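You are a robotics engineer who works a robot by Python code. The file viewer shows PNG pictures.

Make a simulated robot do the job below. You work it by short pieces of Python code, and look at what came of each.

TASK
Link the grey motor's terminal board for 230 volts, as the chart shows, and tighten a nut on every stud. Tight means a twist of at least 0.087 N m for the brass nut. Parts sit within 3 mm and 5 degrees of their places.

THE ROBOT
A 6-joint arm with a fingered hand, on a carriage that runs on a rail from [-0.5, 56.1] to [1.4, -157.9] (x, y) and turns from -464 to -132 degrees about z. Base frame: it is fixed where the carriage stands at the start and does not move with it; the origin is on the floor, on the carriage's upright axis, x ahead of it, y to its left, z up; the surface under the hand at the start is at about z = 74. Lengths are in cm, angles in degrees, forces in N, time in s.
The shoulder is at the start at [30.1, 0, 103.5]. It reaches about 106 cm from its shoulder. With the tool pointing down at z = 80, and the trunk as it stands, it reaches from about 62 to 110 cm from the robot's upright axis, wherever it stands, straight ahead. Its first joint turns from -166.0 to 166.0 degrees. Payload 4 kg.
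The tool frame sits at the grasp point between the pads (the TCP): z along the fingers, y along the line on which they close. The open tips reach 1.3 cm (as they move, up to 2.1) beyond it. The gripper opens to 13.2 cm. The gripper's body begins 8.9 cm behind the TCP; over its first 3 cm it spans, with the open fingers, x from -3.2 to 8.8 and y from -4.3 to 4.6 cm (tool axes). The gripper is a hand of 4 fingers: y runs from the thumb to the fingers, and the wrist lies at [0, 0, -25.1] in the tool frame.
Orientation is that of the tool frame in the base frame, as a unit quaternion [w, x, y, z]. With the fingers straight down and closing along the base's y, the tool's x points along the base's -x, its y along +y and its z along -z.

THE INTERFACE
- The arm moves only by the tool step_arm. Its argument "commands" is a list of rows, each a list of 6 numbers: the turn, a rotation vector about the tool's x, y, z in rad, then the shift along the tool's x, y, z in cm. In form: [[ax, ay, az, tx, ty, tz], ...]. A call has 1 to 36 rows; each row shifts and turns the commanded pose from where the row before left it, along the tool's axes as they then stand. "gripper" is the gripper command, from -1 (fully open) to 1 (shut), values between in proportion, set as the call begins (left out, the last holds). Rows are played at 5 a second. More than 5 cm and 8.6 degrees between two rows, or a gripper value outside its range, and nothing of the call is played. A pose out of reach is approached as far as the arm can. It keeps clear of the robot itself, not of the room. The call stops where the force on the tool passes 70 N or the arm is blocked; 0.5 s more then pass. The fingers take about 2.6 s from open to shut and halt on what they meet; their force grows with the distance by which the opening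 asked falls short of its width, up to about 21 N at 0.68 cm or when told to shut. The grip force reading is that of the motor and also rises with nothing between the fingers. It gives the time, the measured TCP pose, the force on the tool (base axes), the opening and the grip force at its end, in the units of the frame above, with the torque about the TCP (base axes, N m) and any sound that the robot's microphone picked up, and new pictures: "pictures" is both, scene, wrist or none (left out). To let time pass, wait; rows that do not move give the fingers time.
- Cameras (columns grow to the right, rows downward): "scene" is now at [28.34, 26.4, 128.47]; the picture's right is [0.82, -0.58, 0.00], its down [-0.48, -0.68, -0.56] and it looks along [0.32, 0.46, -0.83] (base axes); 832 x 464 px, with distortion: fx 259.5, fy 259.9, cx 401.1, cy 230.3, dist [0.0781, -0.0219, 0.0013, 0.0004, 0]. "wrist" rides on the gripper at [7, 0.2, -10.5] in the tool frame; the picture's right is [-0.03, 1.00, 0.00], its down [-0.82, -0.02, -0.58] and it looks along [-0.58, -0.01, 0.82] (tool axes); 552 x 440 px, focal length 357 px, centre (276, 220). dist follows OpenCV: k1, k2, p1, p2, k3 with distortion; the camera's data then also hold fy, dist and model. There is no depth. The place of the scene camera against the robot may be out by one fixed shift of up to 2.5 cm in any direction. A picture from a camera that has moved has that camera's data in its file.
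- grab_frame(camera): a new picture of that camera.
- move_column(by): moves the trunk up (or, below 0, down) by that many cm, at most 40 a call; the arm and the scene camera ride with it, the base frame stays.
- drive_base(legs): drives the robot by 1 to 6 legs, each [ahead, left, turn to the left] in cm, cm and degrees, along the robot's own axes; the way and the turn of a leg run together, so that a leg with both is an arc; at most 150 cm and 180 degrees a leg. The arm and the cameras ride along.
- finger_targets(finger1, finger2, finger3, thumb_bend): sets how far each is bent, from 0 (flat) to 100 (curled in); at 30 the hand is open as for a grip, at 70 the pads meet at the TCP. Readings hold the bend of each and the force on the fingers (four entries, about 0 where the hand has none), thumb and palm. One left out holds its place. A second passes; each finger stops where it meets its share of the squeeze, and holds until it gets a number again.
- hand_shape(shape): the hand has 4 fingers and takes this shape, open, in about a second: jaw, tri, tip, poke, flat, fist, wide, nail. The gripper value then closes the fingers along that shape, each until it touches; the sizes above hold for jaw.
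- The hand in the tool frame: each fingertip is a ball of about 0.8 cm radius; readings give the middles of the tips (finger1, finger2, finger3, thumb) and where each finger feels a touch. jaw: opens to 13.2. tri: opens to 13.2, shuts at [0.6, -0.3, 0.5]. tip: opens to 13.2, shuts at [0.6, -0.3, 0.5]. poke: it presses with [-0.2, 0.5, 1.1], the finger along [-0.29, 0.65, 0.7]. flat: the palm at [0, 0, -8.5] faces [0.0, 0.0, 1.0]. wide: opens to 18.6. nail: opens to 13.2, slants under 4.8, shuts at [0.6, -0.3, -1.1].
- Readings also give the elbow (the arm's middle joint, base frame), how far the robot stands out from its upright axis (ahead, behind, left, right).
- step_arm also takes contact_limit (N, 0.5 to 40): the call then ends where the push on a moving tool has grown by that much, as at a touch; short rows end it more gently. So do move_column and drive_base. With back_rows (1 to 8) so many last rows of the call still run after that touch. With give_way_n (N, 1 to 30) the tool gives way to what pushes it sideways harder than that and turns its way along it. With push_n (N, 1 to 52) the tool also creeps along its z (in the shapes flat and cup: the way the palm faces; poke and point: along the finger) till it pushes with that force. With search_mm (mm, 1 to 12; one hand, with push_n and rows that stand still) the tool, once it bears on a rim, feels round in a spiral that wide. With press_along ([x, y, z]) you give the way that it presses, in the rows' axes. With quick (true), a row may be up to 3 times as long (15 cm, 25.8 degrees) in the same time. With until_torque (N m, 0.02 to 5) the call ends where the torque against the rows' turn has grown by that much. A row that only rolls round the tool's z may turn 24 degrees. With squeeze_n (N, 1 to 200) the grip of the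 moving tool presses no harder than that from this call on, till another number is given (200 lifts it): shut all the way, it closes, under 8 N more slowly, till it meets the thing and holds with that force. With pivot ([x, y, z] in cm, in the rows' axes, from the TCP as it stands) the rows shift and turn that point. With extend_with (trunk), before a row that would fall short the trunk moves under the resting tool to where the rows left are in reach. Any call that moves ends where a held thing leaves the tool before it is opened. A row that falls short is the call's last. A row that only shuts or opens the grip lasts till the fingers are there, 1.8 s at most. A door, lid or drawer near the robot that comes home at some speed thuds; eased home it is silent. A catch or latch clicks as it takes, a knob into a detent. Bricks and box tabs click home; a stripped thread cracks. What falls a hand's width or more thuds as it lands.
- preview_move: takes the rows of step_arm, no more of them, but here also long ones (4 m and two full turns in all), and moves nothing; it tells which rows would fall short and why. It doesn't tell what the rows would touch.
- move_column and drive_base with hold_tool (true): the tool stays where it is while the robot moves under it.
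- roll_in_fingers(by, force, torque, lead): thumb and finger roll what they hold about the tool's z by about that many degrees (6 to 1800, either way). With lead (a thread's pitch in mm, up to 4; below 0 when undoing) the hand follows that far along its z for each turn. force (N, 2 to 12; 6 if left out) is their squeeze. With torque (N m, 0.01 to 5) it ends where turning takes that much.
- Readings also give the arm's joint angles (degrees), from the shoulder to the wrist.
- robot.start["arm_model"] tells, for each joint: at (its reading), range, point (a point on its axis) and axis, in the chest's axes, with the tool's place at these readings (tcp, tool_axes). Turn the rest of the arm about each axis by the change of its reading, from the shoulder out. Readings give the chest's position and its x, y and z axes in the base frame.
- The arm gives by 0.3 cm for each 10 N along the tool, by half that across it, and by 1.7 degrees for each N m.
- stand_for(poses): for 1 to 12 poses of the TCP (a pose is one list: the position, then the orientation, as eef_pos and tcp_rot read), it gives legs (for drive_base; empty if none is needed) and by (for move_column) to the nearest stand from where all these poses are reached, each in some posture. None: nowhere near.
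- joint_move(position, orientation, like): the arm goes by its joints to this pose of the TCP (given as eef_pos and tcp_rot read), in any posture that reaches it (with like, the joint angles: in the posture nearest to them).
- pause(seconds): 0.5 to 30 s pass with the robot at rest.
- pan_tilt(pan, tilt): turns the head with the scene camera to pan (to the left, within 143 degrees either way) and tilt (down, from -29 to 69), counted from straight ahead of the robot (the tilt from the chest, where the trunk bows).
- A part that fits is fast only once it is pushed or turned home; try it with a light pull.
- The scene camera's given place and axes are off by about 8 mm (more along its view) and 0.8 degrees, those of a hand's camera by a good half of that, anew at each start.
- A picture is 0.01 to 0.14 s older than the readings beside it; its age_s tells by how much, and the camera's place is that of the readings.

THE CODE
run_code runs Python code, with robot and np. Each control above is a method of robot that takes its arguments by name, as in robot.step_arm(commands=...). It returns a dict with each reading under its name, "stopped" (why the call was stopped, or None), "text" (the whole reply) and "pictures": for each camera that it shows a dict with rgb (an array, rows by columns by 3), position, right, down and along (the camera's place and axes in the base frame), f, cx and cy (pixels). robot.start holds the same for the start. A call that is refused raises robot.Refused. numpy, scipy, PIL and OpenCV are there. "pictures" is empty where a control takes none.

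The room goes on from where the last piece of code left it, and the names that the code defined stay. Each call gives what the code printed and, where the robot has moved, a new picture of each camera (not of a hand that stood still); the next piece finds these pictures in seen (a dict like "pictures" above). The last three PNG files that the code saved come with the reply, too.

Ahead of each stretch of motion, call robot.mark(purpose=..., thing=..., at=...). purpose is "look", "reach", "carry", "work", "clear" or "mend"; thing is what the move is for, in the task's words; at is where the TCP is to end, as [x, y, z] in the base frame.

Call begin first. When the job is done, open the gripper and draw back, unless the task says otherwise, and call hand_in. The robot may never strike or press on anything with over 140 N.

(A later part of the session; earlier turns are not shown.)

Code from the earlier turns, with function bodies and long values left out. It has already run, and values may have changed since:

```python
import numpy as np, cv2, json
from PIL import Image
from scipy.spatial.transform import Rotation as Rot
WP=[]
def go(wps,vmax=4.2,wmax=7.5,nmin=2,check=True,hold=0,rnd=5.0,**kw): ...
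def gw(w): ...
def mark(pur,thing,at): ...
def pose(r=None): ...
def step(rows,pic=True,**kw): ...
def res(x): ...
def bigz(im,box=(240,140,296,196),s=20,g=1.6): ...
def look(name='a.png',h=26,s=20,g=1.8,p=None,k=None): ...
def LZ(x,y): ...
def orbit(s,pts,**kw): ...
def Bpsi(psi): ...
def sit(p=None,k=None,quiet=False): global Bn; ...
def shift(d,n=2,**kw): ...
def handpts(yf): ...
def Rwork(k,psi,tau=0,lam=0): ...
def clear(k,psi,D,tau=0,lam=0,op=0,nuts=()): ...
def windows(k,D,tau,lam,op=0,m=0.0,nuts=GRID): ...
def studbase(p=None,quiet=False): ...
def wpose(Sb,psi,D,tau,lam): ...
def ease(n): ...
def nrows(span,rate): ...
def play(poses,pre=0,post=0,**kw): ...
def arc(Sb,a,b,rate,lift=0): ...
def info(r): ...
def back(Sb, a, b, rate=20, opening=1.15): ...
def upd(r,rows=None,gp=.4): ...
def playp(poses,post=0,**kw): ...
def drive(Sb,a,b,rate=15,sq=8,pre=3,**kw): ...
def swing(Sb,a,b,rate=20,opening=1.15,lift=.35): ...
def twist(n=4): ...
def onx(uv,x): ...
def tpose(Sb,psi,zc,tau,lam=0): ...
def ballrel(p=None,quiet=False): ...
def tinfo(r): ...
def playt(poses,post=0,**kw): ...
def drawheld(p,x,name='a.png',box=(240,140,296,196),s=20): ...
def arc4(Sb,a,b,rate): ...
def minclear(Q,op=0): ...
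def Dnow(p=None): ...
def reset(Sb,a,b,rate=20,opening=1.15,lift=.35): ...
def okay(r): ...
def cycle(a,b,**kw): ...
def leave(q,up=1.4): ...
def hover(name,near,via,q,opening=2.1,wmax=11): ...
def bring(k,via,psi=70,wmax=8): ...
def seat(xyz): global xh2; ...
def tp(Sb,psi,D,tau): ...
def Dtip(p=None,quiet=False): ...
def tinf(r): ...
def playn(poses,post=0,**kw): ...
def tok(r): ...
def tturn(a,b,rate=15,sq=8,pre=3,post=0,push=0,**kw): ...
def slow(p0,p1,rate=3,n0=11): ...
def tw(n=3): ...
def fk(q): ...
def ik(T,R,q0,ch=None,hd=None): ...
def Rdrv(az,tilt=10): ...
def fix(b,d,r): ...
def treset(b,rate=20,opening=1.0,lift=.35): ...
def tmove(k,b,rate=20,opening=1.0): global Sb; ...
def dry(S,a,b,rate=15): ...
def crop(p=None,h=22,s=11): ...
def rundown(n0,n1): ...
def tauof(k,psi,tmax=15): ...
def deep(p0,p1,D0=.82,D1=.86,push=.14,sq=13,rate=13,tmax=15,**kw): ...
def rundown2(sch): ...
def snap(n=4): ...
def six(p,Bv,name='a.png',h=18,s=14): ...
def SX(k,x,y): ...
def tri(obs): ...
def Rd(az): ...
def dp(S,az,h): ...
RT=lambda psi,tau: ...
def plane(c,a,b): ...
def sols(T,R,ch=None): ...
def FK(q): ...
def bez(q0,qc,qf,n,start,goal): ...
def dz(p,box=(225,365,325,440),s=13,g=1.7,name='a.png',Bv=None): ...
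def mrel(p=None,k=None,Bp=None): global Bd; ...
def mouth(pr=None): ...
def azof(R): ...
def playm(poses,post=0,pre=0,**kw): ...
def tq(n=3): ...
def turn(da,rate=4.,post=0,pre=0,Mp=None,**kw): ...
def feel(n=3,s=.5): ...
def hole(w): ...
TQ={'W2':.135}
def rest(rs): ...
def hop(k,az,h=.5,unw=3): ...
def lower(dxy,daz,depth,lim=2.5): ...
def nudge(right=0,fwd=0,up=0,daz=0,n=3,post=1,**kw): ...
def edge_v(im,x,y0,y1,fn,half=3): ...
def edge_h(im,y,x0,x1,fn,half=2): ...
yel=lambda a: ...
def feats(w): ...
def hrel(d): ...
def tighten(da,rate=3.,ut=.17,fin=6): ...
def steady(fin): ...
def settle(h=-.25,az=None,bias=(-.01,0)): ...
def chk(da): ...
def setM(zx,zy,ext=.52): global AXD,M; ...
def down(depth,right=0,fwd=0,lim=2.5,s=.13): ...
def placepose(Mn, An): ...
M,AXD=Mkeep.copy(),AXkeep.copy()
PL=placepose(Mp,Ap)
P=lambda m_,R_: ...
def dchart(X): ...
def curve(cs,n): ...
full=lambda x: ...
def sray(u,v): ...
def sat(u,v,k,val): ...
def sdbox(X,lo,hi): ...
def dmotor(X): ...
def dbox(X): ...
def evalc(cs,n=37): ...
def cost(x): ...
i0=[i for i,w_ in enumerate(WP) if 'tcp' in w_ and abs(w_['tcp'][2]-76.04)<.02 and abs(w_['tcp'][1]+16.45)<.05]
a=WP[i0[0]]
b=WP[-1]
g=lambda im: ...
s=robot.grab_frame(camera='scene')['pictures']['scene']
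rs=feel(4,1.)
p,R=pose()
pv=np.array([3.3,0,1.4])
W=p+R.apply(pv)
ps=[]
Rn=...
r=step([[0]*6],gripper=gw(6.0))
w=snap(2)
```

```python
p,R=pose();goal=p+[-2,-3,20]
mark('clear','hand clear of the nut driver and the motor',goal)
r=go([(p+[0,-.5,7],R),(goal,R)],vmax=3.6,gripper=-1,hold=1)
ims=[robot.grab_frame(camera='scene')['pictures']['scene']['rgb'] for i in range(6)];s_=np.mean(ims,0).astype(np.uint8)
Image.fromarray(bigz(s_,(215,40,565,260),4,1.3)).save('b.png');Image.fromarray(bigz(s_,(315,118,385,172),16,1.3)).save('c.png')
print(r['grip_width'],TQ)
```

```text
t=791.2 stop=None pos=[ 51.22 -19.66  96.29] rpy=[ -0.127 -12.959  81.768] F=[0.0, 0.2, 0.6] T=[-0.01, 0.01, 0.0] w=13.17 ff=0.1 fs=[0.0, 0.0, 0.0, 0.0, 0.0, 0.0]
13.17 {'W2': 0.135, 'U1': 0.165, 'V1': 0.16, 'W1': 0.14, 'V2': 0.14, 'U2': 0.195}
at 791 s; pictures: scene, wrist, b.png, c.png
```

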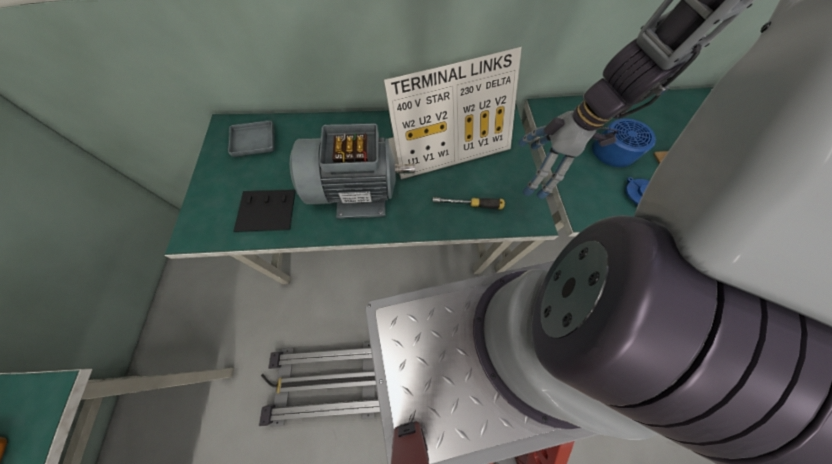

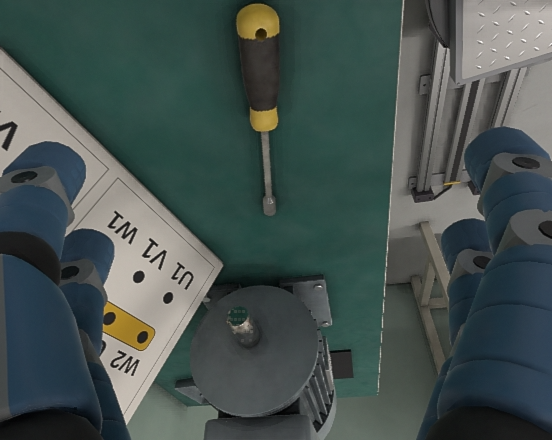

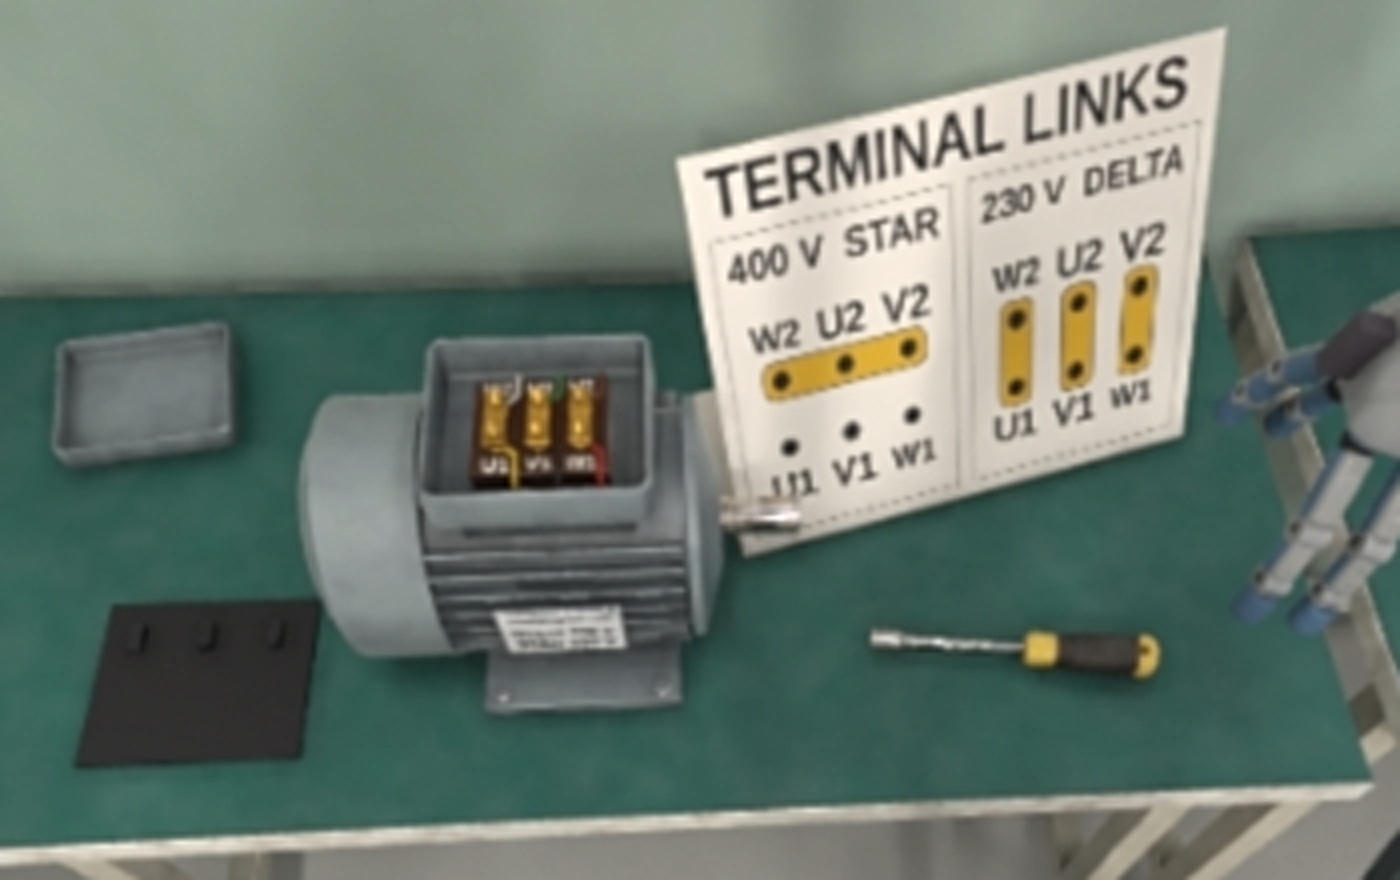

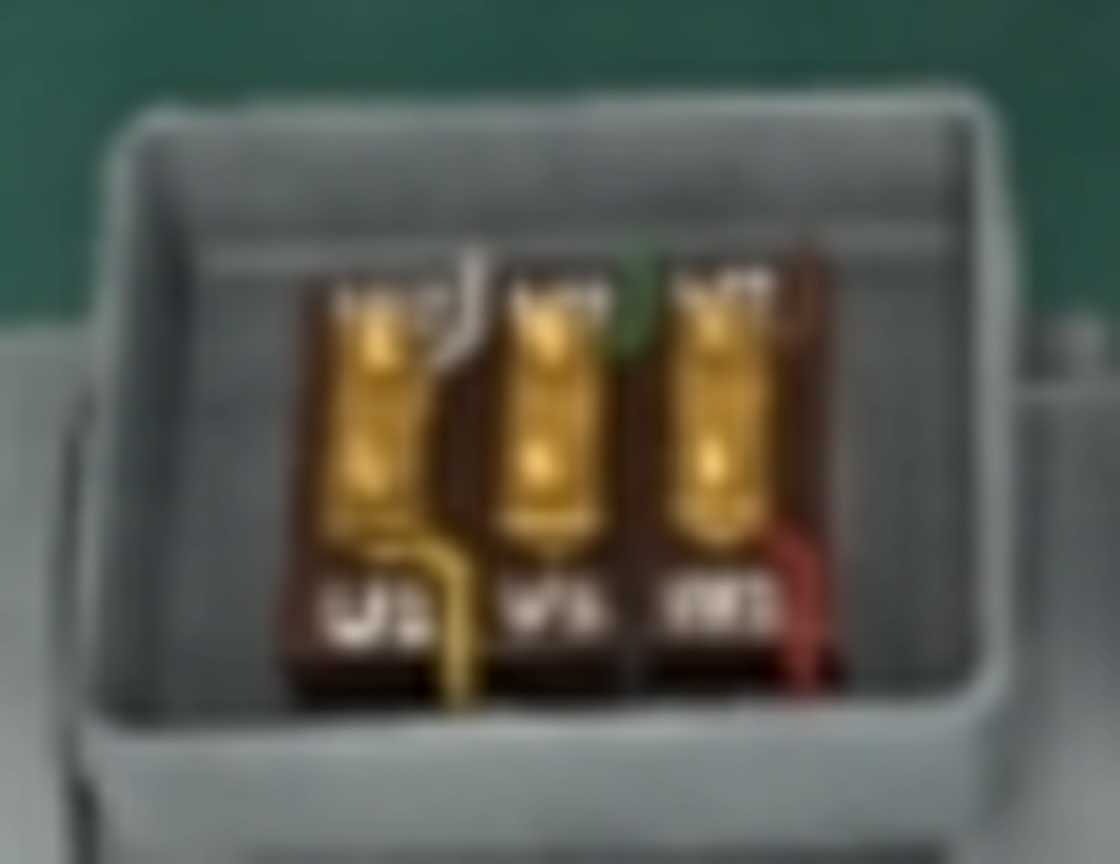

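Request:
hand_in()

```text
Handed in.
```

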